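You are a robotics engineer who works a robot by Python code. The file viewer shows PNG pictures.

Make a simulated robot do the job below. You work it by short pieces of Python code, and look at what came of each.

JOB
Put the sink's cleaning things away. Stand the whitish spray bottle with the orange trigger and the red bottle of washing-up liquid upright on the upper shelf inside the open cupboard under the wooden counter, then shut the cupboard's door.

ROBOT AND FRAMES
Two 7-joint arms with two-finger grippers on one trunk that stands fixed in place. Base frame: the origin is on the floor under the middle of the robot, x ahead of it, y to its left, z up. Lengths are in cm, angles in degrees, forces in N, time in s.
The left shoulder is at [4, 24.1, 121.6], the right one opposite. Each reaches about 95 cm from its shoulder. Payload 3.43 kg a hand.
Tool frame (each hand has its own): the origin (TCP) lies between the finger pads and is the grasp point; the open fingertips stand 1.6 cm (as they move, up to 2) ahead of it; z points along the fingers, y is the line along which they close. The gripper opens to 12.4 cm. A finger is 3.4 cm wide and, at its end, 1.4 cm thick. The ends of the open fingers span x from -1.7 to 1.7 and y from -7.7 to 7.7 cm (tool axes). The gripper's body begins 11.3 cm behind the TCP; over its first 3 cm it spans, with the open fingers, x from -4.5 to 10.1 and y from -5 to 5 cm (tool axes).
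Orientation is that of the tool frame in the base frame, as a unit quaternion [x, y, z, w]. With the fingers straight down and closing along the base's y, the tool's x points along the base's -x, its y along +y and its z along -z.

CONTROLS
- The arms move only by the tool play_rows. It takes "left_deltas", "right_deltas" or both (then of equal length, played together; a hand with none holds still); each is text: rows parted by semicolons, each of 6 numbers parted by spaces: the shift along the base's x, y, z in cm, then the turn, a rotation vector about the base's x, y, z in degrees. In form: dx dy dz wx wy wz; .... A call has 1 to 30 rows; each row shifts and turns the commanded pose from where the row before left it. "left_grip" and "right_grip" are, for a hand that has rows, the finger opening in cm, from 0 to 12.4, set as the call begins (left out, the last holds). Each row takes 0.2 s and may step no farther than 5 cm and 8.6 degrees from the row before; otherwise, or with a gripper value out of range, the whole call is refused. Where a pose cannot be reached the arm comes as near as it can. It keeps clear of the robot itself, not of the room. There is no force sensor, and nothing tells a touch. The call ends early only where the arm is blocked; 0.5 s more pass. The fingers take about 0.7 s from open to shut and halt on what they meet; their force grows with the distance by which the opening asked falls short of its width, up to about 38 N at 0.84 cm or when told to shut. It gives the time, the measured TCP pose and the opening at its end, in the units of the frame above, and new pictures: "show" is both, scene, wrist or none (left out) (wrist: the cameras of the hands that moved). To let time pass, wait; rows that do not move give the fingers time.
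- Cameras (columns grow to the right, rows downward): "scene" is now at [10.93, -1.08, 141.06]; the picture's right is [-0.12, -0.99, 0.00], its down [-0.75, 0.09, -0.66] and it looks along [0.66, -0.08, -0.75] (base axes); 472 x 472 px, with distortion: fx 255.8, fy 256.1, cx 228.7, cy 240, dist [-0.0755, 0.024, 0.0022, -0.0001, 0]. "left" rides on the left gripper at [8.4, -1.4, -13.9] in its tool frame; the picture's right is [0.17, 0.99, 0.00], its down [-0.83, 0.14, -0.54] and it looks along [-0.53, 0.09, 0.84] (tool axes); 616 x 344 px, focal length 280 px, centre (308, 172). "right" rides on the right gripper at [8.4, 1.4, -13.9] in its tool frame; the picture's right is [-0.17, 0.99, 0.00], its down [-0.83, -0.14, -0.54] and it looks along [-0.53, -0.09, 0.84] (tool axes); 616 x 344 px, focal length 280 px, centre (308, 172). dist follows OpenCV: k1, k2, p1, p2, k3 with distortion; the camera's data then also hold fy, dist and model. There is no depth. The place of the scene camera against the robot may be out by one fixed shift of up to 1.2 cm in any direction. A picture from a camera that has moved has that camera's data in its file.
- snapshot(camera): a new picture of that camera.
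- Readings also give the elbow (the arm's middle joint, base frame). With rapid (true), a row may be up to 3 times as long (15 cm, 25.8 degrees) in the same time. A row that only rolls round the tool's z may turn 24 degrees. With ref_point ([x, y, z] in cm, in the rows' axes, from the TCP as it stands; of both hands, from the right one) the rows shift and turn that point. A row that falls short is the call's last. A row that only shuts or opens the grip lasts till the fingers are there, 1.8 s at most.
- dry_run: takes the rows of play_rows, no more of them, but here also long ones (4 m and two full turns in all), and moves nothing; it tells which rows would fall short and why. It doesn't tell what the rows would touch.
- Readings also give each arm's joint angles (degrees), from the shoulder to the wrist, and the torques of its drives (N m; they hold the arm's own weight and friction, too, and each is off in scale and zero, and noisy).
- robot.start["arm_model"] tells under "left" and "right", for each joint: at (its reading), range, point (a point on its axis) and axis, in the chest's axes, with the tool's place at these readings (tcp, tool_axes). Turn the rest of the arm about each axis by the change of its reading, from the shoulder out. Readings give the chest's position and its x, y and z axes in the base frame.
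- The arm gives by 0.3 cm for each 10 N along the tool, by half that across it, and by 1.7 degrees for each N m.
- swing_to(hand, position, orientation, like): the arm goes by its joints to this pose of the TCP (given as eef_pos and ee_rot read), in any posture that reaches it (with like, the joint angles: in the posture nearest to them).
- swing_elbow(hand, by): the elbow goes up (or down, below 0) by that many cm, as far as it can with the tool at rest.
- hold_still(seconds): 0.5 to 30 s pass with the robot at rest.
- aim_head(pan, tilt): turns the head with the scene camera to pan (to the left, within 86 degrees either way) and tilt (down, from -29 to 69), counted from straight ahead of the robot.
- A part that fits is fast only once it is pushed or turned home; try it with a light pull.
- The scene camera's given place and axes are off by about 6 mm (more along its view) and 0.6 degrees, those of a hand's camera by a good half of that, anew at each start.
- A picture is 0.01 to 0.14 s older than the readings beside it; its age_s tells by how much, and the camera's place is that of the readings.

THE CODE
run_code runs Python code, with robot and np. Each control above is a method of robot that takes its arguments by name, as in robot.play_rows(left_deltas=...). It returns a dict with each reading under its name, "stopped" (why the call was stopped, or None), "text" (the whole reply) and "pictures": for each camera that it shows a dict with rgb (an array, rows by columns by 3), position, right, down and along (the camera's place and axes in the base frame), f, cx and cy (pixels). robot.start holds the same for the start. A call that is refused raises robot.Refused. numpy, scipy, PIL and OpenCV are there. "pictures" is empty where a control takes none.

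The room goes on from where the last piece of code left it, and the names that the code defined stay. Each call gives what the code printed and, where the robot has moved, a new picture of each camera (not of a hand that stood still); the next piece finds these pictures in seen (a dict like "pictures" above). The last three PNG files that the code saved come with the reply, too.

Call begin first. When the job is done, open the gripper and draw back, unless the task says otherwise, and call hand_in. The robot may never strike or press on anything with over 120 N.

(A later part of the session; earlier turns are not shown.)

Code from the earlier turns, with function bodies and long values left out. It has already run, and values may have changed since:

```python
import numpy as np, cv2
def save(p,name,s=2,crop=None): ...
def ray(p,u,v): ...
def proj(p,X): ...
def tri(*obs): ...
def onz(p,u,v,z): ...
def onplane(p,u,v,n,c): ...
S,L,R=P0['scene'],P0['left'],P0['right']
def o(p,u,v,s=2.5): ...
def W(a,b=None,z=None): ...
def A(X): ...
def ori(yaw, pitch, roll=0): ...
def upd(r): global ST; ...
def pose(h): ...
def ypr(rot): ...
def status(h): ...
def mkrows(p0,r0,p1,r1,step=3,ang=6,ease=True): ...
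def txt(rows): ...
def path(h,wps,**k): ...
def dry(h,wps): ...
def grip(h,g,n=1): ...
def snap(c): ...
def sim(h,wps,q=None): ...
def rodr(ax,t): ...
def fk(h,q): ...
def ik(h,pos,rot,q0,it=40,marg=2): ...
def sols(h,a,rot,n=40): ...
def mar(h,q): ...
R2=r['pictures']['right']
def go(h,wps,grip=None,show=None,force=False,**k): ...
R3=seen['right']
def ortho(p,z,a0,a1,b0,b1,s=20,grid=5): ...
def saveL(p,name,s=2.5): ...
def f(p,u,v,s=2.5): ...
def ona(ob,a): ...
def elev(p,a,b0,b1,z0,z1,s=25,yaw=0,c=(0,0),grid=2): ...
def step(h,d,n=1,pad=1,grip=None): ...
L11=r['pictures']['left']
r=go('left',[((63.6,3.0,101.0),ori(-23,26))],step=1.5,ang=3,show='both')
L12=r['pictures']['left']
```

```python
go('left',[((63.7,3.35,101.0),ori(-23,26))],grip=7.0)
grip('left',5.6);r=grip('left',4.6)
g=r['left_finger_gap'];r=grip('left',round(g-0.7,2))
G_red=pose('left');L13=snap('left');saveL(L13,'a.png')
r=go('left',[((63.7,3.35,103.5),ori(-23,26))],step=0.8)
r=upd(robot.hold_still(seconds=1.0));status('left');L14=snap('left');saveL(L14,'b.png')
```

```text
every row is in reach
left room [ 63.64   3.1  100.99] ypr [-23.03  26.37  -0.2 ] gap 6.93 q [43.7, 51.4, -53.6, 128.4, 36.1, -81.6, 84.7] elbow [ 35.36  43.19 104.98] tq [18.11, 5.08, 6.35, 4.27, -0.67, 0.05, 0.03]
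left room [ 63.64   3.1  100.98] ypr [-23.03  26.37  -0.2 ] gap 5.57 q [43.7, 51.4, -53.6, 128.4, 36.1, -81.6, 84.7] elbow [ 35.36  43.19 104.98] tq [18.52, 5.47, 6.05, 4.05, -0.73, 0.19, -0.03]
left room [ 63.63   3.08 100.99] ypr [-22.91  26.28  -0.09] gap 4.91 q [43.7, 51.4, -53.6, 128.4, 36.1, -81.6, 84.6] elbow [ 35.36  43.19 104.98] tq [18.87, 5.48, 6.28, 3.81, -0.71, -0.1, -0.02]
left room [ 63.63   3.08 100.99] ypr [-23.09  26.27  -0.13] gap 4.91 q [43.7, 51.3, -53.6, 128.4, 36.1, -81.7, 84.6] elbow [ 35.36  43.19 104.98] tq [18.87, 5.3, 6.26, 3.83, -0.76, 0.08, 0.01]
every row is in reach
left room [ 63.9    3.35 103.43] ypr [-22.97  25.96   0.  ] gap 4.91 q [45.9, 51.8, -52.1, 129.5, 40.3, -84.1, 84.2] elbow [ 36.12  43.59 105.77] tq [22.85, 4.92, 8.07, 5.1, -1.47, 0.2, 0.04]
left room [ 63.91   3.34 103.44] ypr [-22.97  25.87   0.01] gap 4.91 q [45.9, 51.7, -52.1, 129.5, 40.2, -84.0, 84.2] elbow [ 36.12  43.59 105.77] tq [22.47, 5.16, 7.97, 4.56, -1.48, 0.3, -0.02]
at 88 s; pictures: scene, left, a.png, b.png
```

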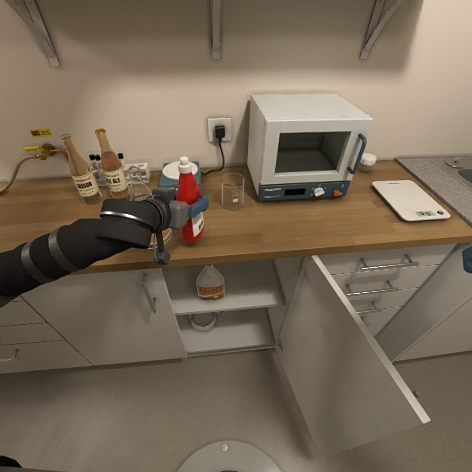

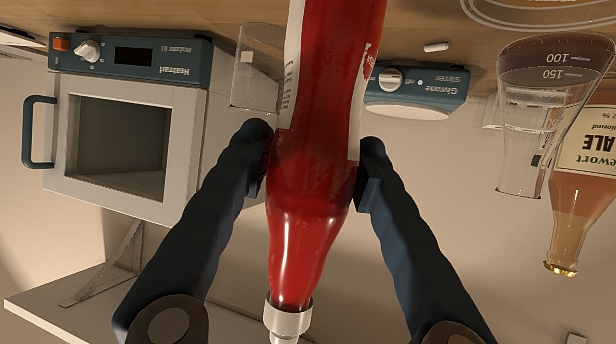

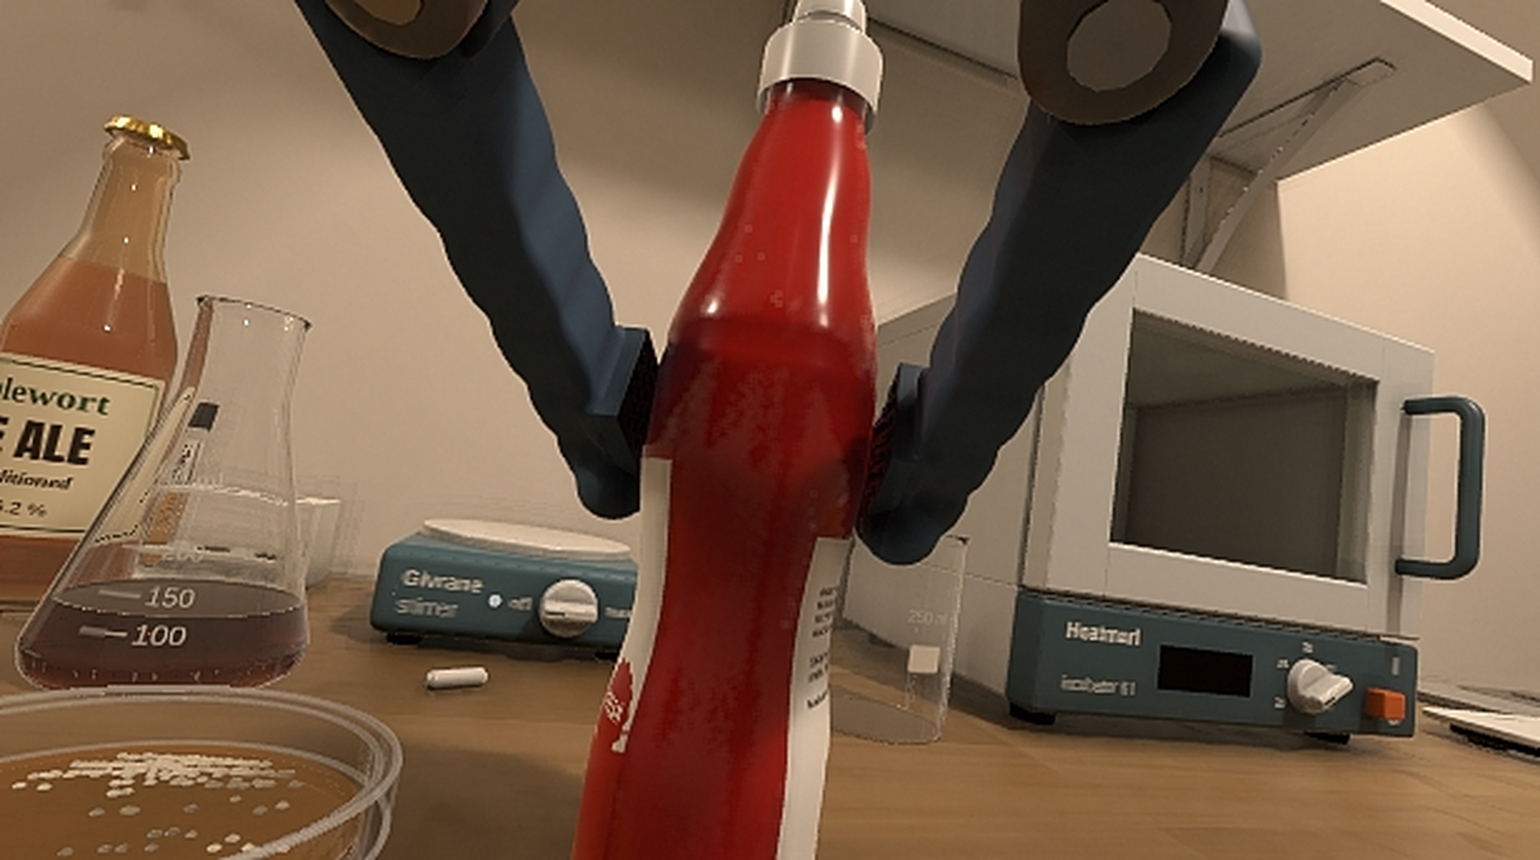

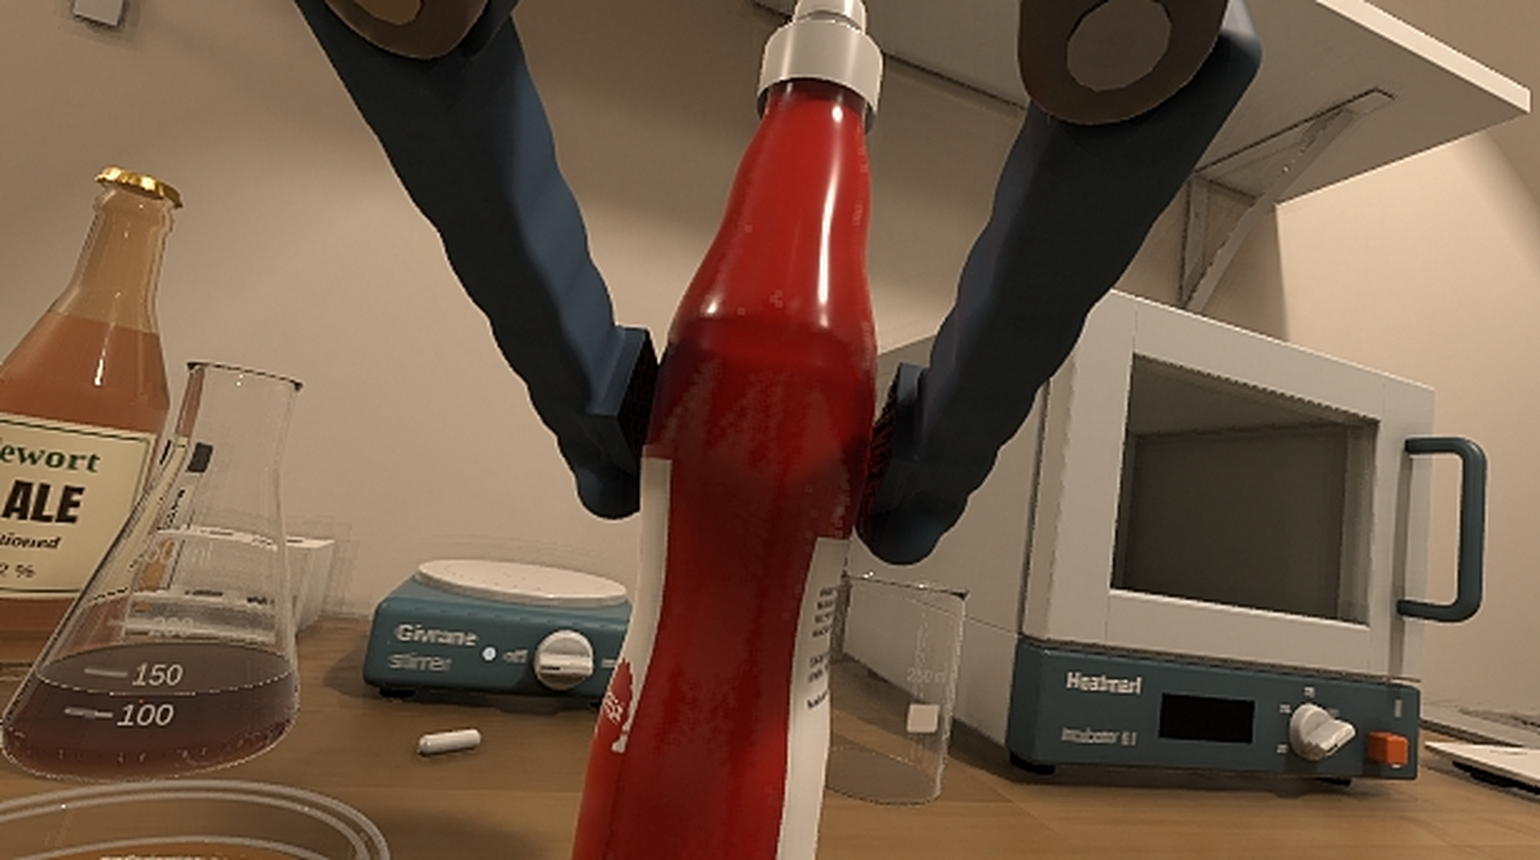

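```python
r=go('left',[((60,-6,103.7),ori(-9,26.2)),((48,-13,103),ori(-4,26.2))],step=2,ang=4)
r=go('left',[((48,-12,88),ori(-4,26.2)),((49,-11,66.3),ori(-8,26.2))],step=2.2,show='both');saveL(r['pictures']['left'],'b.png')
```

```text
every row is in reach
left room [ 47.8  -12.86 102.83] ypr [-4.   26.46 -0.07] gap 4.91 q [30.9, -2.1, -58.7, 125.2, 24.5, -149.9, 109.1] elbow [28.58 12.76 91.14] tq [18.63, -7.97, 3.2, 7.56, -1.31, -0.68, -0.03]
every row is in reach
left room [ 48.87 -10.92  66.52] ypr [-8.   26.12 -0.03] gap 4.91 q [29.4, 13.8, -91.0, 84.0, -5.2, -97.0, 134.7] elbow [28.96 23.08 90.16] tq [18.14, -4.01, 4.54, 8.32, -1.75, -1.7, -0.03]
at 97 s; pictures: scene, left, b.png
```

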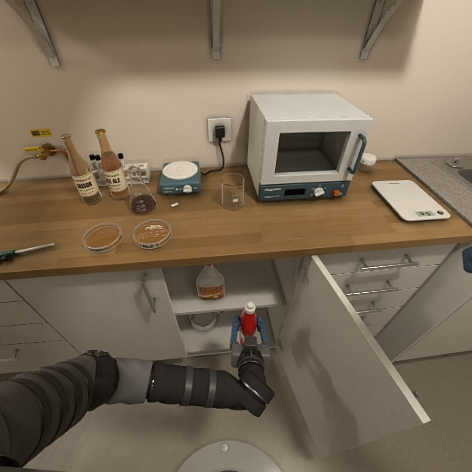

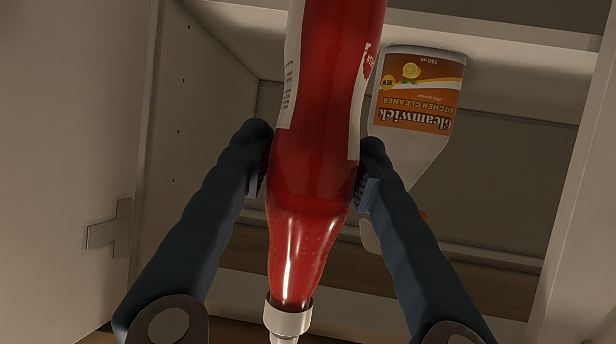

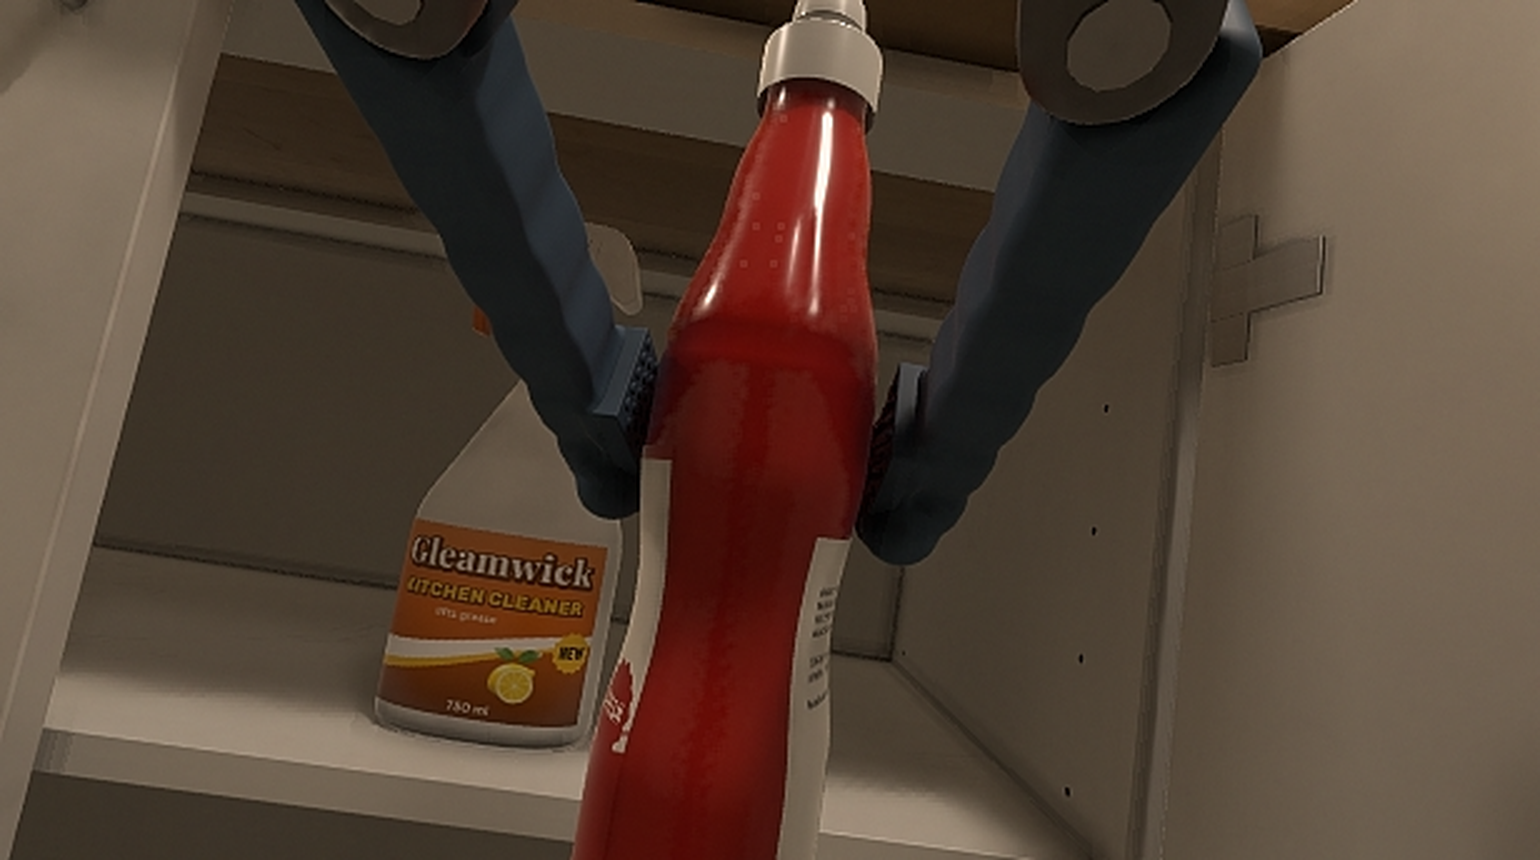

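```python
dry('left',[((58,-12.5,66),ori(-10,26.2)),((70.5,-13.5,65.5),ori(-10,26.2)),((70.5,-13.5,62.3),ori(-10,26.2))])
r=go('left',[((58,-12.5,66),ori(-10,26.2)),((70.5,-13.5,65.5),ori(-10,26.2))],step=1.5,show='both')
saveL(r['pictures']['left'],'a.png')
r=go('left',[((70.5,-13.5,63.6),ori(-10,26.2))],step=0.7);t0=np.array(r['left_joint torques'])
for i in range(6):
    r=step('left',(0,0,-0.22))
    t=np.array(r['left_joint torques'])
    if t[5]-t0[5]>0.6 or t0[0]-t[0]>3: print('touch');break
saveL(snap('left'),'b.png')
```

```text
every row is in reach
every row is in reach
left room [ 70.66 -13.57  65.41] ypr [-9.75 26.18 -0.02] gap 4.91 q [47.8, 1.7, -97.3, 41.0, -5.7, -56.6, 130.7] elbow [35.43 13.08 96.73] tq [29.95, -3.79, 4.19, 2.96, -1.26, -1.56, -0.02]
every row is in reach
left room [ 70.51 -13.48  63.55] ypr [-10.51  26.6   -0.09] gap 4.91 q [46.7, -1.0, -98.5, 34.5, -8.7, -52.2, 132.5] elbow [34.82 11.67 96.33] tq [28.71, -4.99, 3.54, 1.83, -1.22, -1.86, 0.01]
left room [ 70.46 -13.54  63.47] ypr [-10.44  26.6   -0.16] gap 4.91 q [46.6, -1.5, -98.6, 33.4, -9.2, -51.6, 133.0] elbow [34.2  11.57 96.15] tq [28.86, -4.96, 3.15, 1.64, -1.2, -1.59, 0.02]
left room [ 70.5  -13.55  63.34] ypr [-10.62  26.6   -0.2 ] gap 4.91 q [46.4, -2.2, -98.8, 31.9, -9.8, -50.9, 133.4] elbow [34.08 10.98 96.06] tq [28.9, -4.92, 3.23, 1.54, -0.99, -1.78, -0.07]
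left room [ 70.47 -13.67  63.09] ypr [-10.51  26.35  -0.1 ] gap 4.91 q [46.2, -2.7, -99.0, 30.7, -10.3, -50.2, 133.8] elbow [33.84 10.66 96.13] tq [28.44, -5.21, 3.07, 1.48, -1.09, -1.64, -0.01]
left room [ 70.5  -13.62  62.96] ypr [-10.33  26.44  -0.06] gap 4.91 q [46.1, -3.2, -99.2, 29.6, -10.7, -49.6, 134.1] elbow [33.84 10.3  95.78] tq [27.35, -4.38, 2.89, 1.44, -0.78, -1.44, -0.03]
left room [ 70.5  -13.63  62.96] ypr [-10.51  26.35  -0.1 ] gap 4.91 q [46.1, -3.4, -99.2, 29.2, -10.8, -49.4, 134.1] elbow [33.81 10.36 95.93] tq [21.58, -3.6, 2.46, 1.99, -0.25, -0.19, 0.02]
touch
at 105 s; pictures: scene, left, a.png, b.png
```

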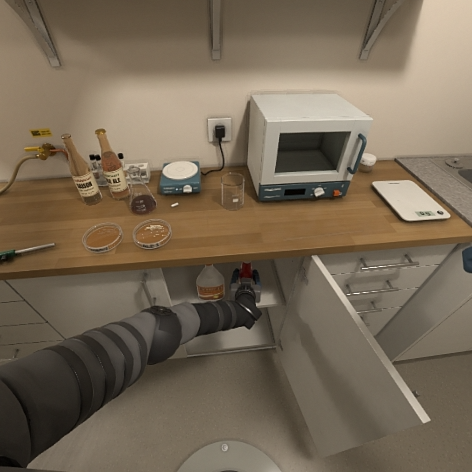

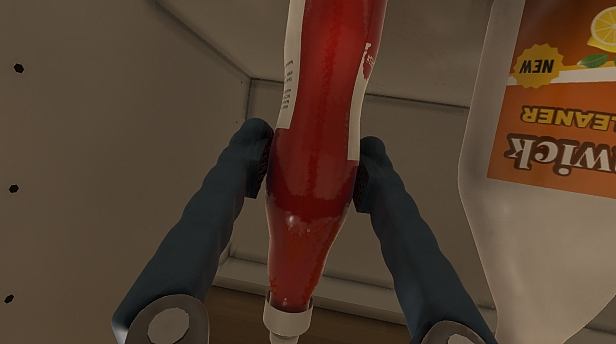

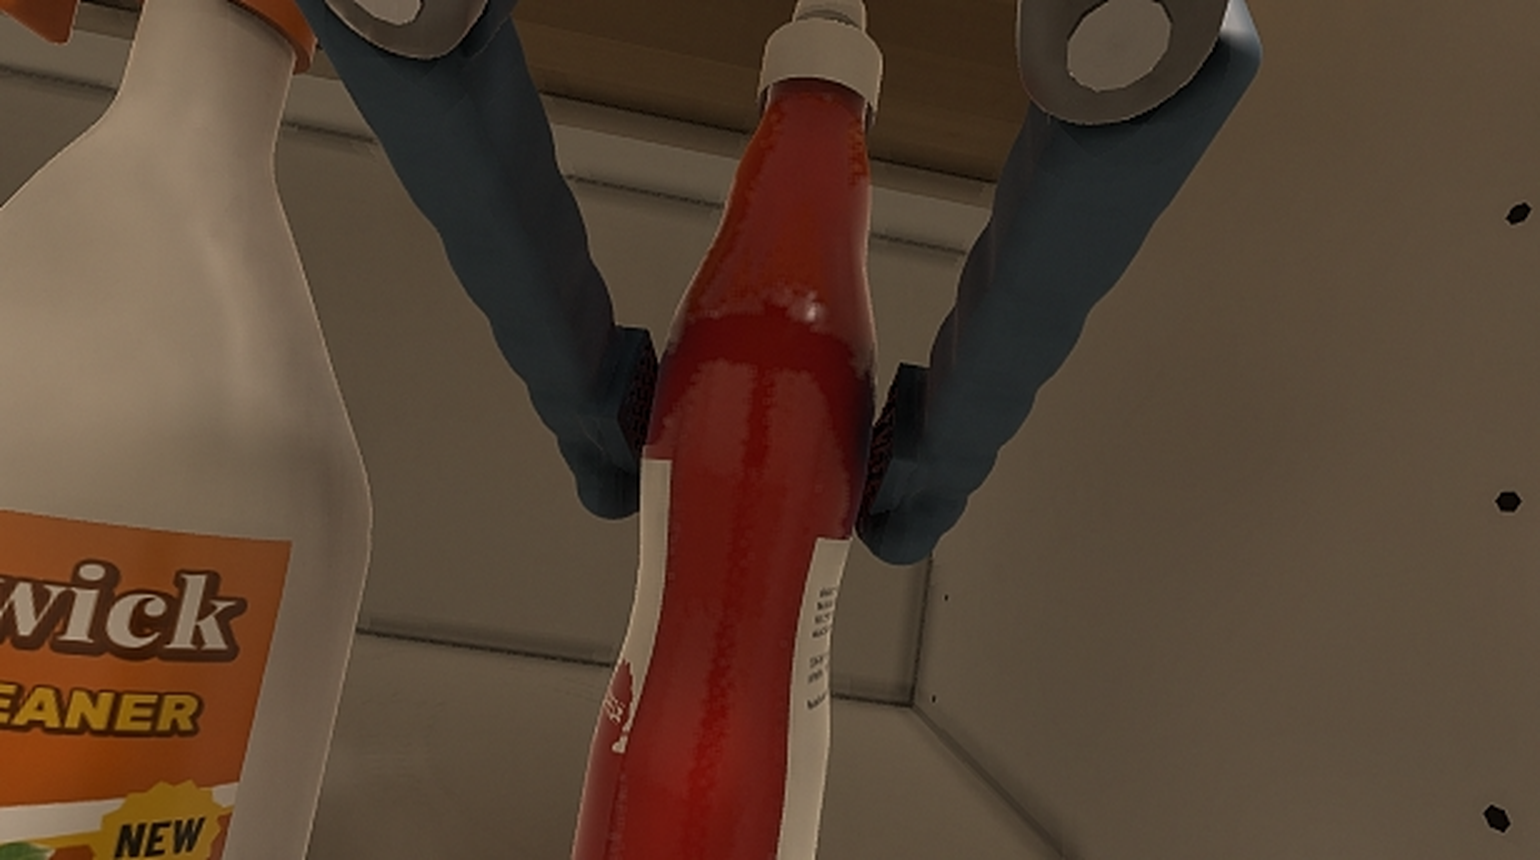

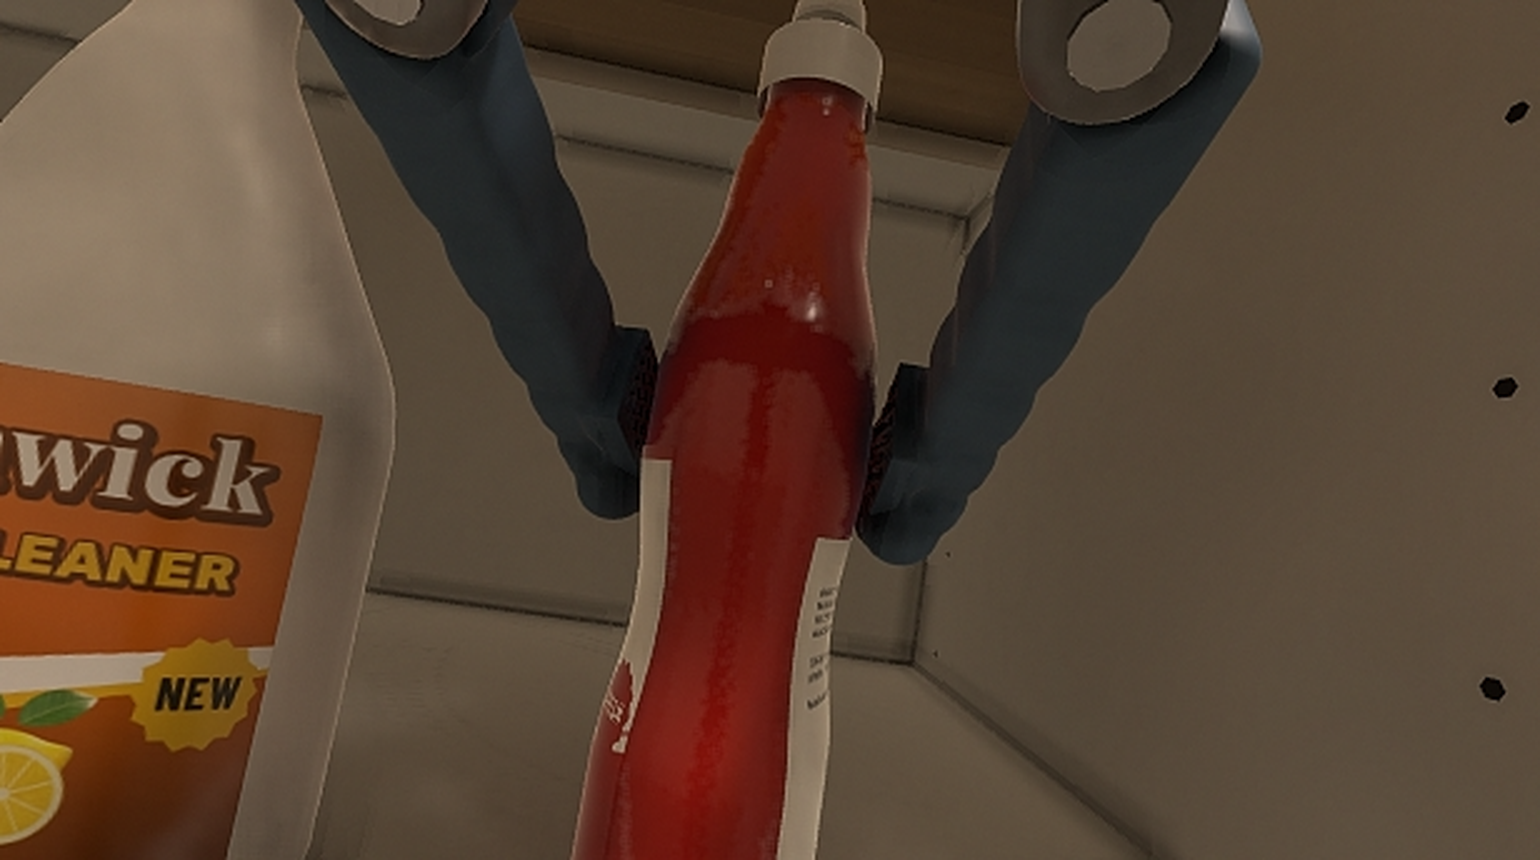

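```python
grip('left',5.6);grip('left',7.6)
r=upd(robot.hold_still(seconds=0.6));saveL(snap('left'),'a.png')
r=go('left',[((62,-12.1,64.5),ori(-10,26.3))],step=1.2)
r=go('left',[((48,-8,67),ori(-4,28))],step=2.5,show='both')
grip('left',12.4);L15=snap('left');saveL(L15,'b.png');S15=snap('scene');save(S15,'c.png',3.5,(130,200,472,472))
```

```text
left room [ 70.49 -13.51  62.69] ypr [-10.51  26.44  -0.1 ] gap 5.6 q [45.9, -4.1, -99.5, 27.8, -11.4, -48.8, 134.7] elbow [33.59  9.73 95.92] tq [24.09, -4.34, 2.48, 1.23, -0.55, -0.93, 0.04]
left room [ 70.49 -13.51  62.67] ypr [-10.51  26.44  -0.1 ] gap 7.62 q [45.8, -4.1, -99.5, 27.7, -11.4, -48.8, 134.7] elbow [33.59  9.73 95.92] tq [24.71, -4.63, 2.25, 1.47, -0.49, -0.81, -0.02]
every row is in reach
left room [ 62.08 -12.19  64.23] ypr [-9.81 26.18  0.05] gap 7.62 q [40.8, 9.5, -93.9, 62.0, -5.9, -73.1, 132.0] elbow [33.99 18.9  93.74] tq [21.04, -2.78, 4.16, 4.75, -0.77, -0.88, -0.01]
every row is in reach
left room [47.88 -7.96 67.06] ypr [-3.88 27.77  0.26] gap 7.62 q [26.5, 16.7, -87.6, 89.6, -2.8, -102.2, 134.8] elbow [27.58 25.16 89.21] tq [13.8, -2.85, 3.76, 6.86, -0.78, -0.94, 0.05]
left room [47.87 -7.97 67.05] ypr [-3.88 27.77  0.26] gap 12.37 q [26.4, 16.7, -87.6, 89.6, -2.8, -102.2, 134.8] elbow [27.81 25.18 89.41] tq [14.23, -2.69, 3.5, 7.13, -0.84, -0.82, -0.01]
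at 113 s; pictures: scene, left, a.png, b.png, c.png
```

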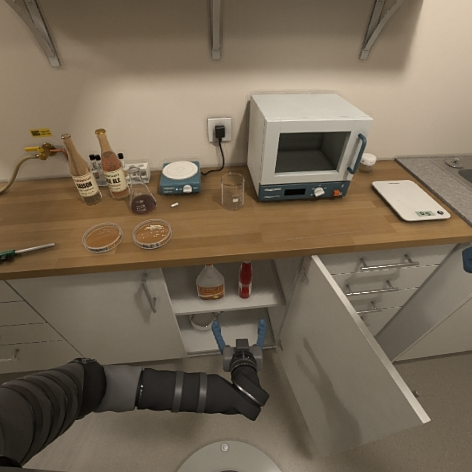

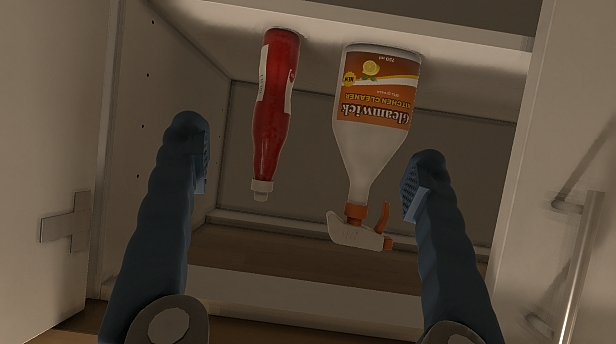

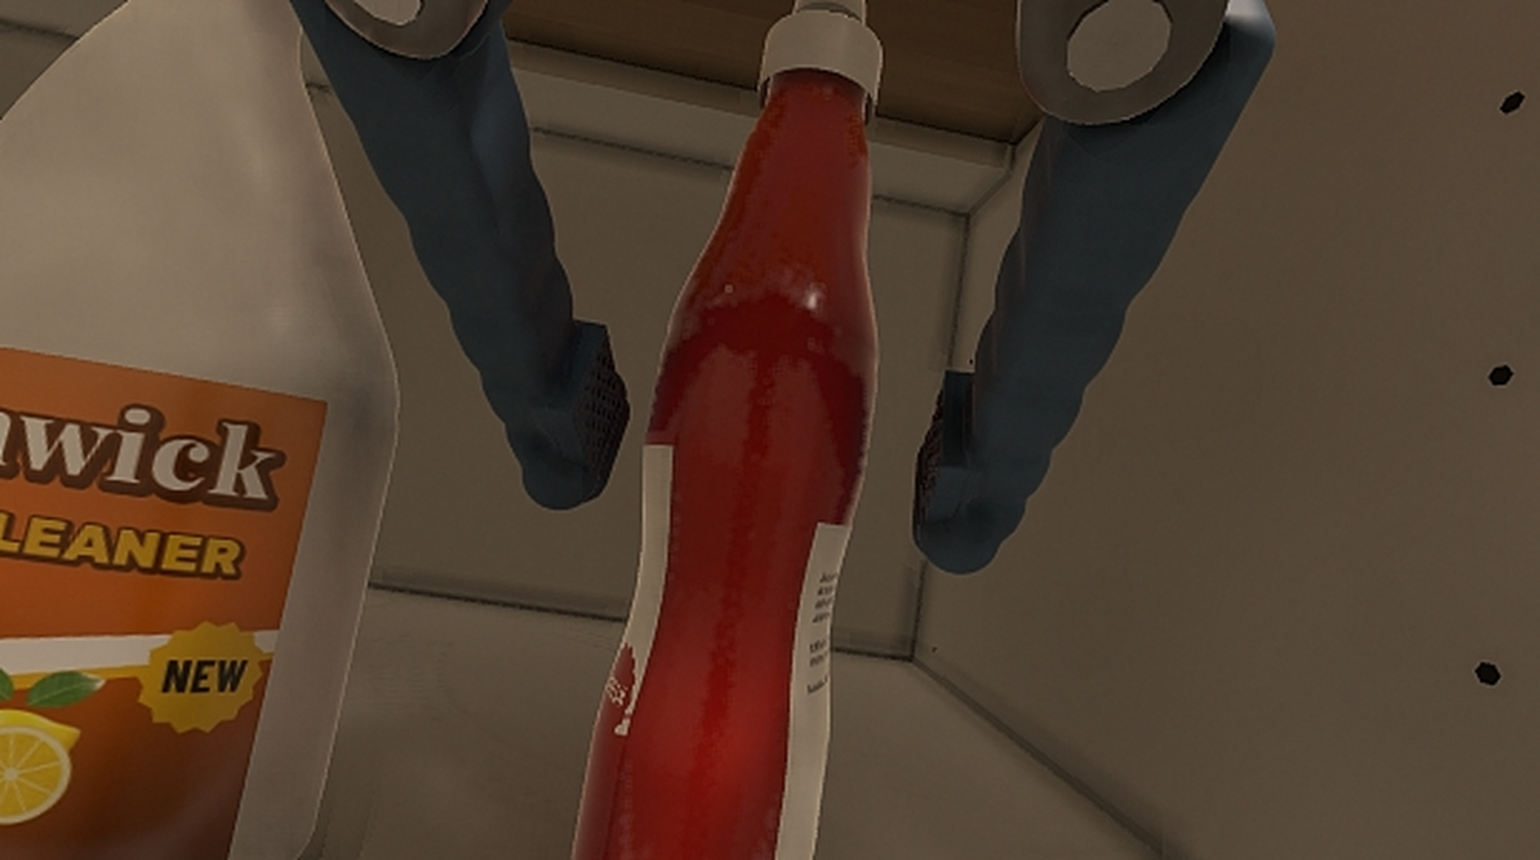

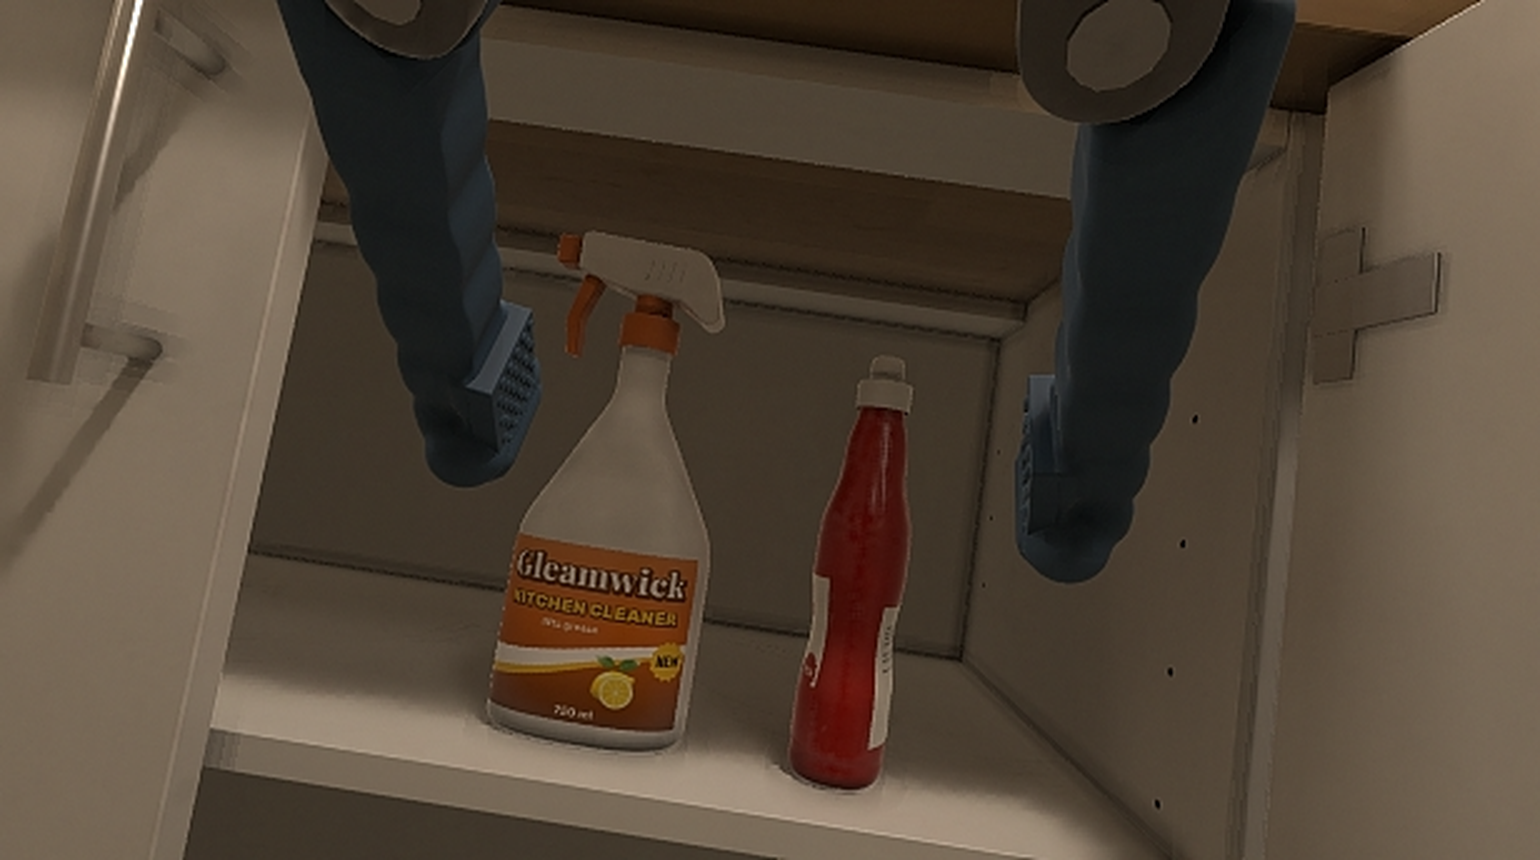

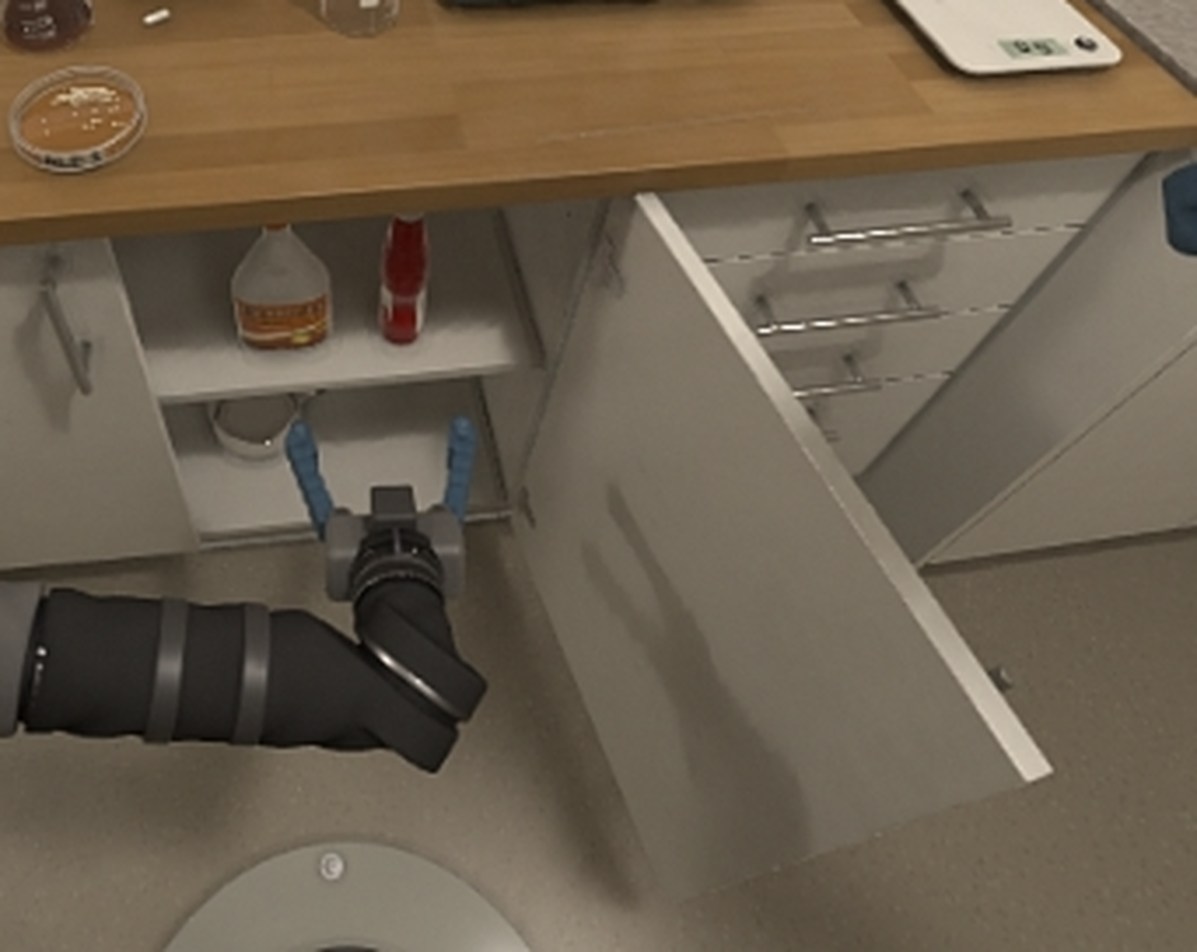

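```python
def c3(u,v): return (S15,130+(u+.5)/3.5-.5,200+(v+.5)/3.5-.5)
for z in (86.3,):
    print('in',A(onz(*c3(637,197),z)),A(onz(*c3(1028,781),z)),'out',A(onz(*c3(652,194),z)),A(onz(*c3(1053,771),z)))
    print('R in',A(onz(*o(R,753,526),z)),A(onz(*o(R,388,41),z)),'out',A(onz(*o(R,735,530),z)),A(onz(*o(R,369,56),z)))
    print('R2',A(onz(*o(R2,617,304),z)),A(onz(*o(R2,455,0),z)),'out',A(onz(*o(R2,596,308),z)),A(onz(*o(R2,432,0),z)))
print('handle',A(tri(o(R,405,145),c3(1005,680),(R3,289,11))[0]))
print('hinge edge',ona(f(L15,1328,88),60.5),ona(f(L15,1290,115),61.2),ona(f(L15,1322,115),61.2))
for wps in ([((45,10,70),ori(-10,28)),((42,35,76),ori(-25,30))],[((45,10,70),ori(-4,28)),((45,38,72),ori(-15,35))]):
    dry('left',wps)
```

```text
in [ 57.75 -30.1   86.3 ] [ 15.77 -37.97  86.3 ] out [ 57.96 -31.47  86.3 ] [ 16.04 -39.59  86.3 ]
R in [ 57.65 -29.4   86.3 ] [ 16.28 -36.84  86.3 ] out [ 57.55 -31.03  86.3 ] [ 16.56 -38.35  86.3 ]
R2 [ 57.45 -29.25  86.3 ] [ 34.42 -33.65  86.3 ] out [ 57.48 -31.11  86.3 ] [ 34.15 -35.18  86.3 ]
handle [ 21.28 -41.23  83.35]
hinge edge [ 60.5  -29.13  86.27] [ 61.2  -28.11  85.3 ] [ 61.2  -29.48  85.5 ]
every row is in reach
every row is in reach
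at 113 s; pictures: scene
```

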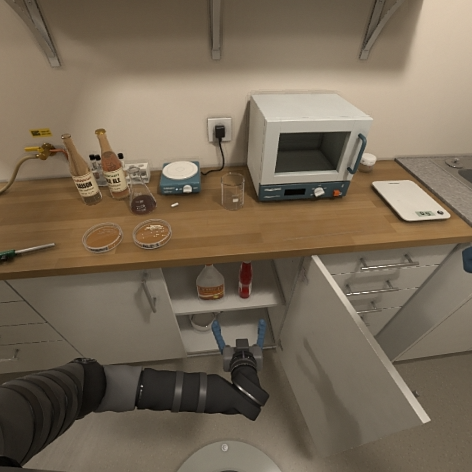

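```python
r=go('left',[((45,10,70),ori(-10,28)),((42,35,76),ori(-25,30))],show='wrist');saveL(r['pictures']['left'],'a.png',2)
H=np.array([59.4,-30.7])
def dp(phi,d=2.0,r=30,z=78,y0=60,y1=15,p0=62,p1=42):
    s=np.clip(phi/100,0,1.1);ph=np.radians(phi)
    xy=H+r*np.array([-np.sin(ph),np.cos(ph)])+d*np.array([-np.cos(ph),-np.sin(ph)])
    return (xy[0],xy[1],z),ori(y1+(y0-y1)*s,p1+(p0-p1)*s)
a,rr=dp(100,7);print(a)
ss=sols('right',(a[0],a[1],100),rr,60)
res=[]
for q in ss:
    qq=q.copy();mm=99;em=0
    for a2,r2_ in [((a[0],a[1],90),rr),(a,rr)]+[dp(p) for p in range(100,-1,-10)]:
        qq,e=ik('right',W(a2),r2_,qq);mm=min(mm,mar('right',qq));em=max(em,e)
    res.append((mm,em,q,qq))
for mm,em,q,qq in sorted(res,key=lambda x:-x[0])[:12]: print('%.0f %.1f'%(mm,em),q.round(0),A(fk('right',q)[2][3]).round(0),qq.round(0),A(fk('right',qq)[2][3]).round(0))
status('right')
dry('right',[((a[0],a[1],100),rr),(a,rr)]+[dp(p) for p in range(100,-1,-20)]);
```

```text
every row is in reach
left room [42.12 34.98 76.01] ypr [-25.22  30.    -0.28] gap 12.37 q [26.4, 90.5, -105.5, 117.3, -62.2, -57.9, 162.6] elbow [ 20.67  57.56 118.91] tq [2.99, 15.23, 2.37, 3.07, -0.39, -1.13, -0.01]
(np.float64(31.071304653302267), np.float64(-42.803099601093365), 78)
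12 0.0 [ 58.  86. -56. 121. 132. -85. -19.] [ -7. -61. 120.] [ 34.   5. -67.  90.  23. -72.  63.] [ 18. -31.  92.]
12 0.0 [ 88.  87. -88. 121. 133. -82. -21.] [ -7. -61. 121.] [ 48.   9. -84.  90.  27. -70.  80.] [ 23. -34.  97.]
12 0.0 [ 34.  84. -30. 121. 132. -89. -16.] [ -7. -61. 118.] [ 23.  -1. -52.  90.  17. -72.  47.] [ 14. -25.  89.]
12 0.0 [  18.   75.   -8.  121.  132. -102.   -8.] [ -6. -60. 113.] [ 13. -11. -38.  90.  12. -70.  29.] [ 10. -19.  87.]
7 0.0 [  16.   69.   -3.  121.  133. -110.   -4.] [ -5. -59. 110.] [  9. -16. -32.  90.   9. -69.  21.] [  9. -15.  88.]
2 0.0 [ 139.   85. -141.  121.  134.  -77.  -24.] [ -7. -61. 124.] [ 57.   9. -95.  90.  30. -68.  91.] [ 26. -35. 101.]
2 10.1 [  18.   75.   -9.  121. -111.  101.  109.] [ -6. -60. 113.] [  30.    7.  -49.   82. -162.   55.  170.] [ 16. -31.  91.]
2 27.6 [-22. 144. -15. 121.  -6.  38.  63.] [  5. -49. 148.] [-64. 145.  39. 130.  12. -33. 128.] [ 20. -51. 133.]
2 0.0 [  16.   56.    5.  121.  140. -132.   10.] [ -2. -56. 103.] [  7. -21. -27.  90.   7. -68.  13.] [  8. -12.  88.]
2 10.1 [  16.   57.    5.  121. -135.  130.   95.] [ -3. -56. 104.] [  30.    7.  -49.   82. -162.   55.  170.] [ 16. -31.  91.]
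2 10.1 [  16.   67.   -1.  121. -121.  114.  104.] [ -5. -59. 108.] [  30.    7.  -49.   82. -162.   55.  170.] [ 16. -31.  91.]
2 27.6 [-22. 145. -16. 121.  -4.  38.  62.] [  5. -49. 148.] [-64. 145.  39. 130.  12. -33. 128.] [ 20. -51. 133.]
right room [ 25.83 -41.94 116.08] ypr [-36.23  85.21  -1.25] gap 12.4 q [144.6, 71.5, -115.6, 127.5, -109.3, 124.6, -149.8] elbow [ -2.54 -59.55 132.54] tq [10.72, -9.7, 8.86, -3.46, -0.01, 0.01, 0.02]
right hand would fall short: row 1, 2, 3, 4, 5, 6, 7, 8 (row 1: joint 3, 7 at its end (1 is at the shoulder); short by 11.3 cm and 65.0 degrees; another posture of the arm reaches the last pose)
at 117 s; pictures: scene, left, a.png
```

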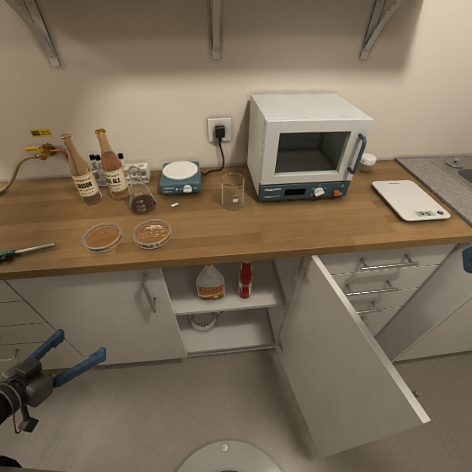

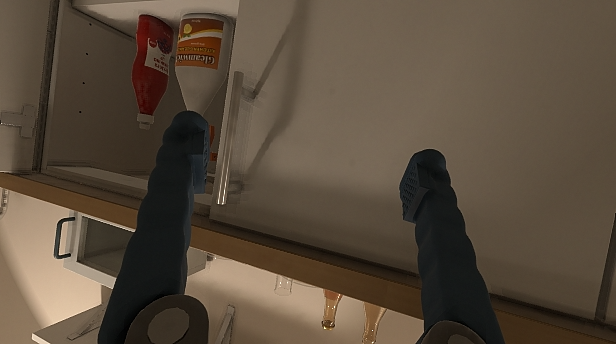

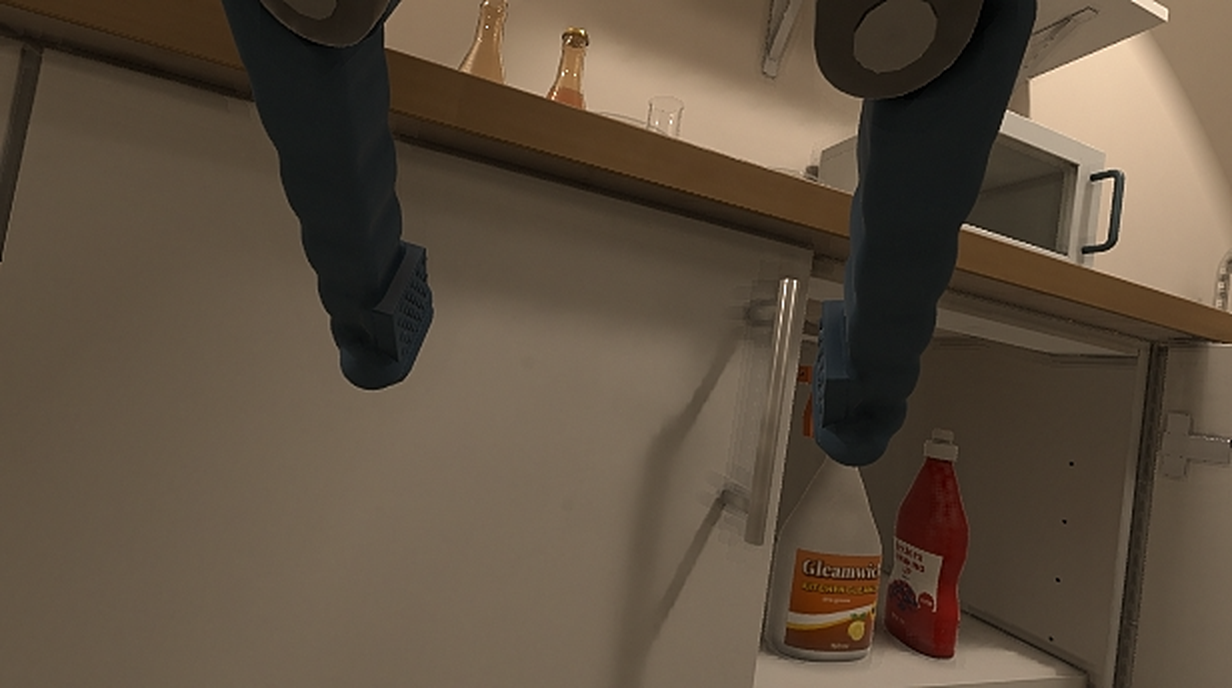

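```python
grip('right',0)
try:
    r=upd(robot.swing_to(hand='right',position=W(30,-45,112).tolist(),orientation=ori(60,62).as_quat().tolist(),like=[100,85,-90,115,135,-85,-20]))
    status('right')
    a,rr=dp(100,7)
    dry('right',[((a[0],a[1],95),rr),(a,rr)]+[dp(p) for p in range(100,-1,-10)])
except robot.Refused as e: print('refused',e)
r=upd(robot.aim_head(pan=-15,tilt=55))
```

```text
right room [ 25.83 -41.95 116.08] ypr [-36.23  85.21  -1.25] gap 0.01 q [144.6, 71.5, -115.6, 127.5, -109.3, 124.6, -149.8] elbow [ -2.54 -59.55 132.54] tq [10.61, -9.34, 9.06, -3.64, 0.02, -0.05, -0.01]
right room [ 29.95 -45.01 111.99] ypr [59.9  61.94 -0.05] gap 0.01 q [102.5, 86.1, -82.6, 116.0, 151.8, -104.7, -8.5] elbow [ -6.71 -60.83 122.86] tq [10.77, -3.46, 10.92, -0.73, 0.41, 0.38, 0.05]
every row is in reach
at 126 s; pictures: scene, right
```

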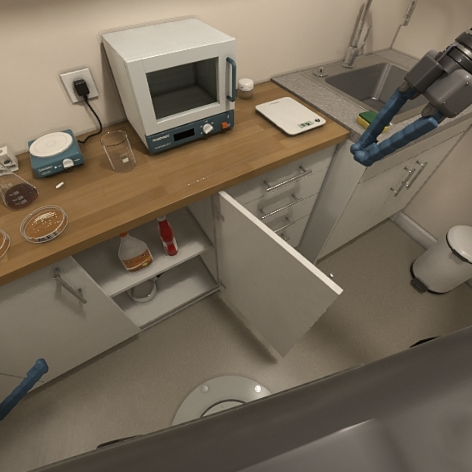

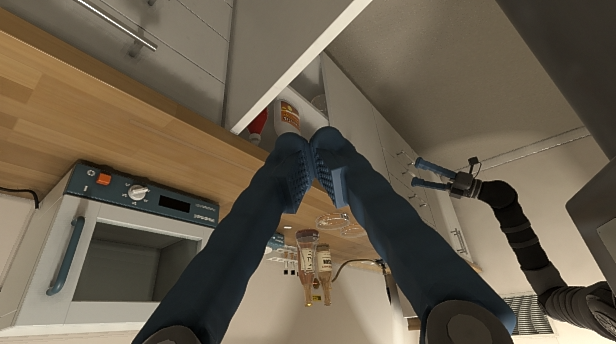

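```python
def DP(phi,d=2.0): return dp(phi,d,r=29,z=79,y0=78,y1=15,p0=60,p1=40)
a,rr=DP(100,7)
dry('right',[((a[0],a[1],97),rr),(a,rr)]+[DP(p) for p in range(100,-1,-10)])
r=go('right',[((a[0],a[1],97),rr),(a,rr)],step=2.2,show='both');save(r['pictures']['scene'],'a.png',2.2)
```

```text
every row is in reach
every row is in reach
right room [ 32.12 -42.7   79.07] ypr [78.31 59.92  0.35] gap 0.01 q [67.3, 72.6, -97.2, 101.6, 126.4, -61.7, -62.2] elbow [  0.65 -60.35 115.84] tq [13.14, 5.27, 10.36, 1.83, 0.31, 0.31, 0.06]
at 131 s; pictures: scene, right, a.png
```

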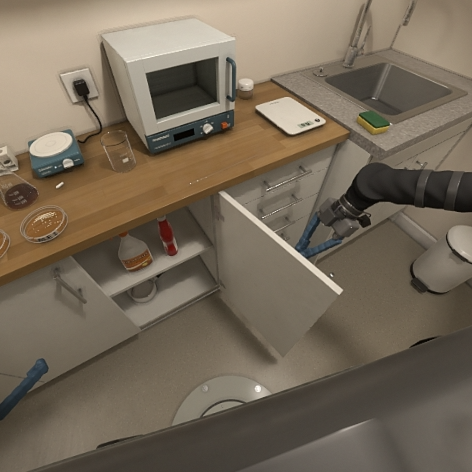

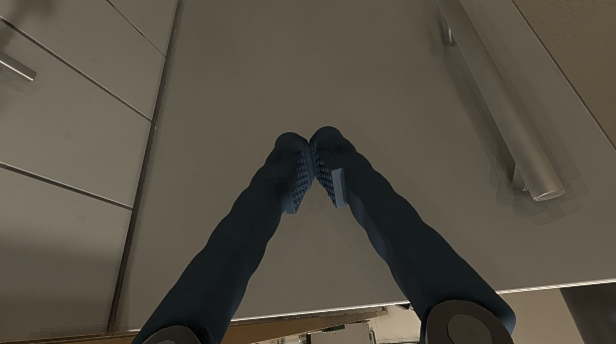

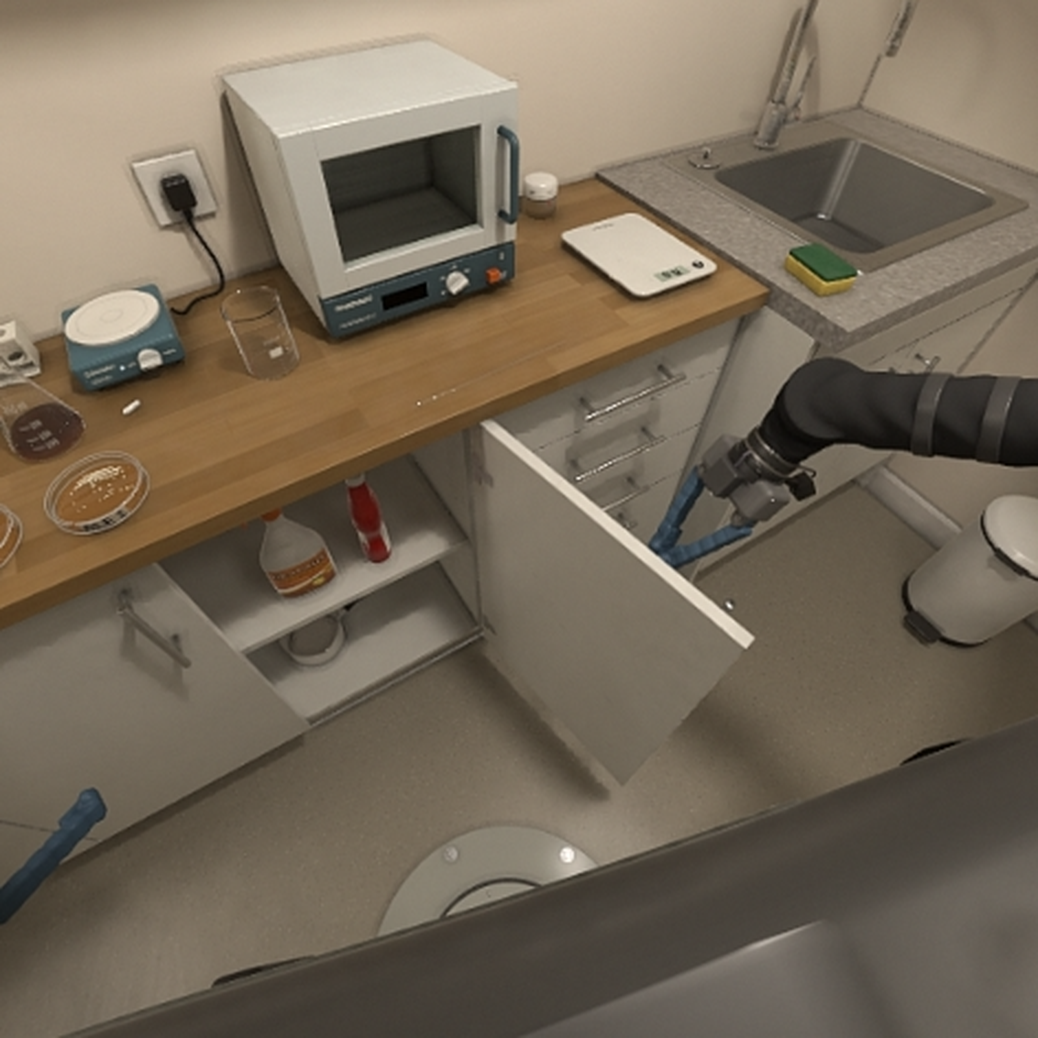

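```python
r=go('right',[DP(101)],step=1.0)
r=go('right',[DP(p) for p in np.arange(99,69,-2.0)],step=1.5,ease=False,show='both');save(r['pictures']['scene'],'a.png',2.2)
```

```text
every row is in reach
right room [ 31.09 -38.16  78.9 ] ypr [77.63 60.25 -0.82] gap 0.01 q [69.2, 72.1, -101.1, 109.1, 118.6, -56.4, -55.1] elbow [  0.95 -60.32 115.86] tq [12.83, 4.86, 9.74, 2.33, 0.3, 0.42, 0.04]
every row is in reach
right room [ 31.61 -23.03  79.13] ypr [60.17 54.4   0.34] gap 0.01 q [61.9, 63.9, -101.4, 126.9, 72.0, -39.9, 2.0] elbow [  5.16 -59.01 112.25] tq [12.02, 4.27, 8.91, 4.71, 0.04, 0.59, 0.01]
at 136 s; pictures: scene, right, a.png
```

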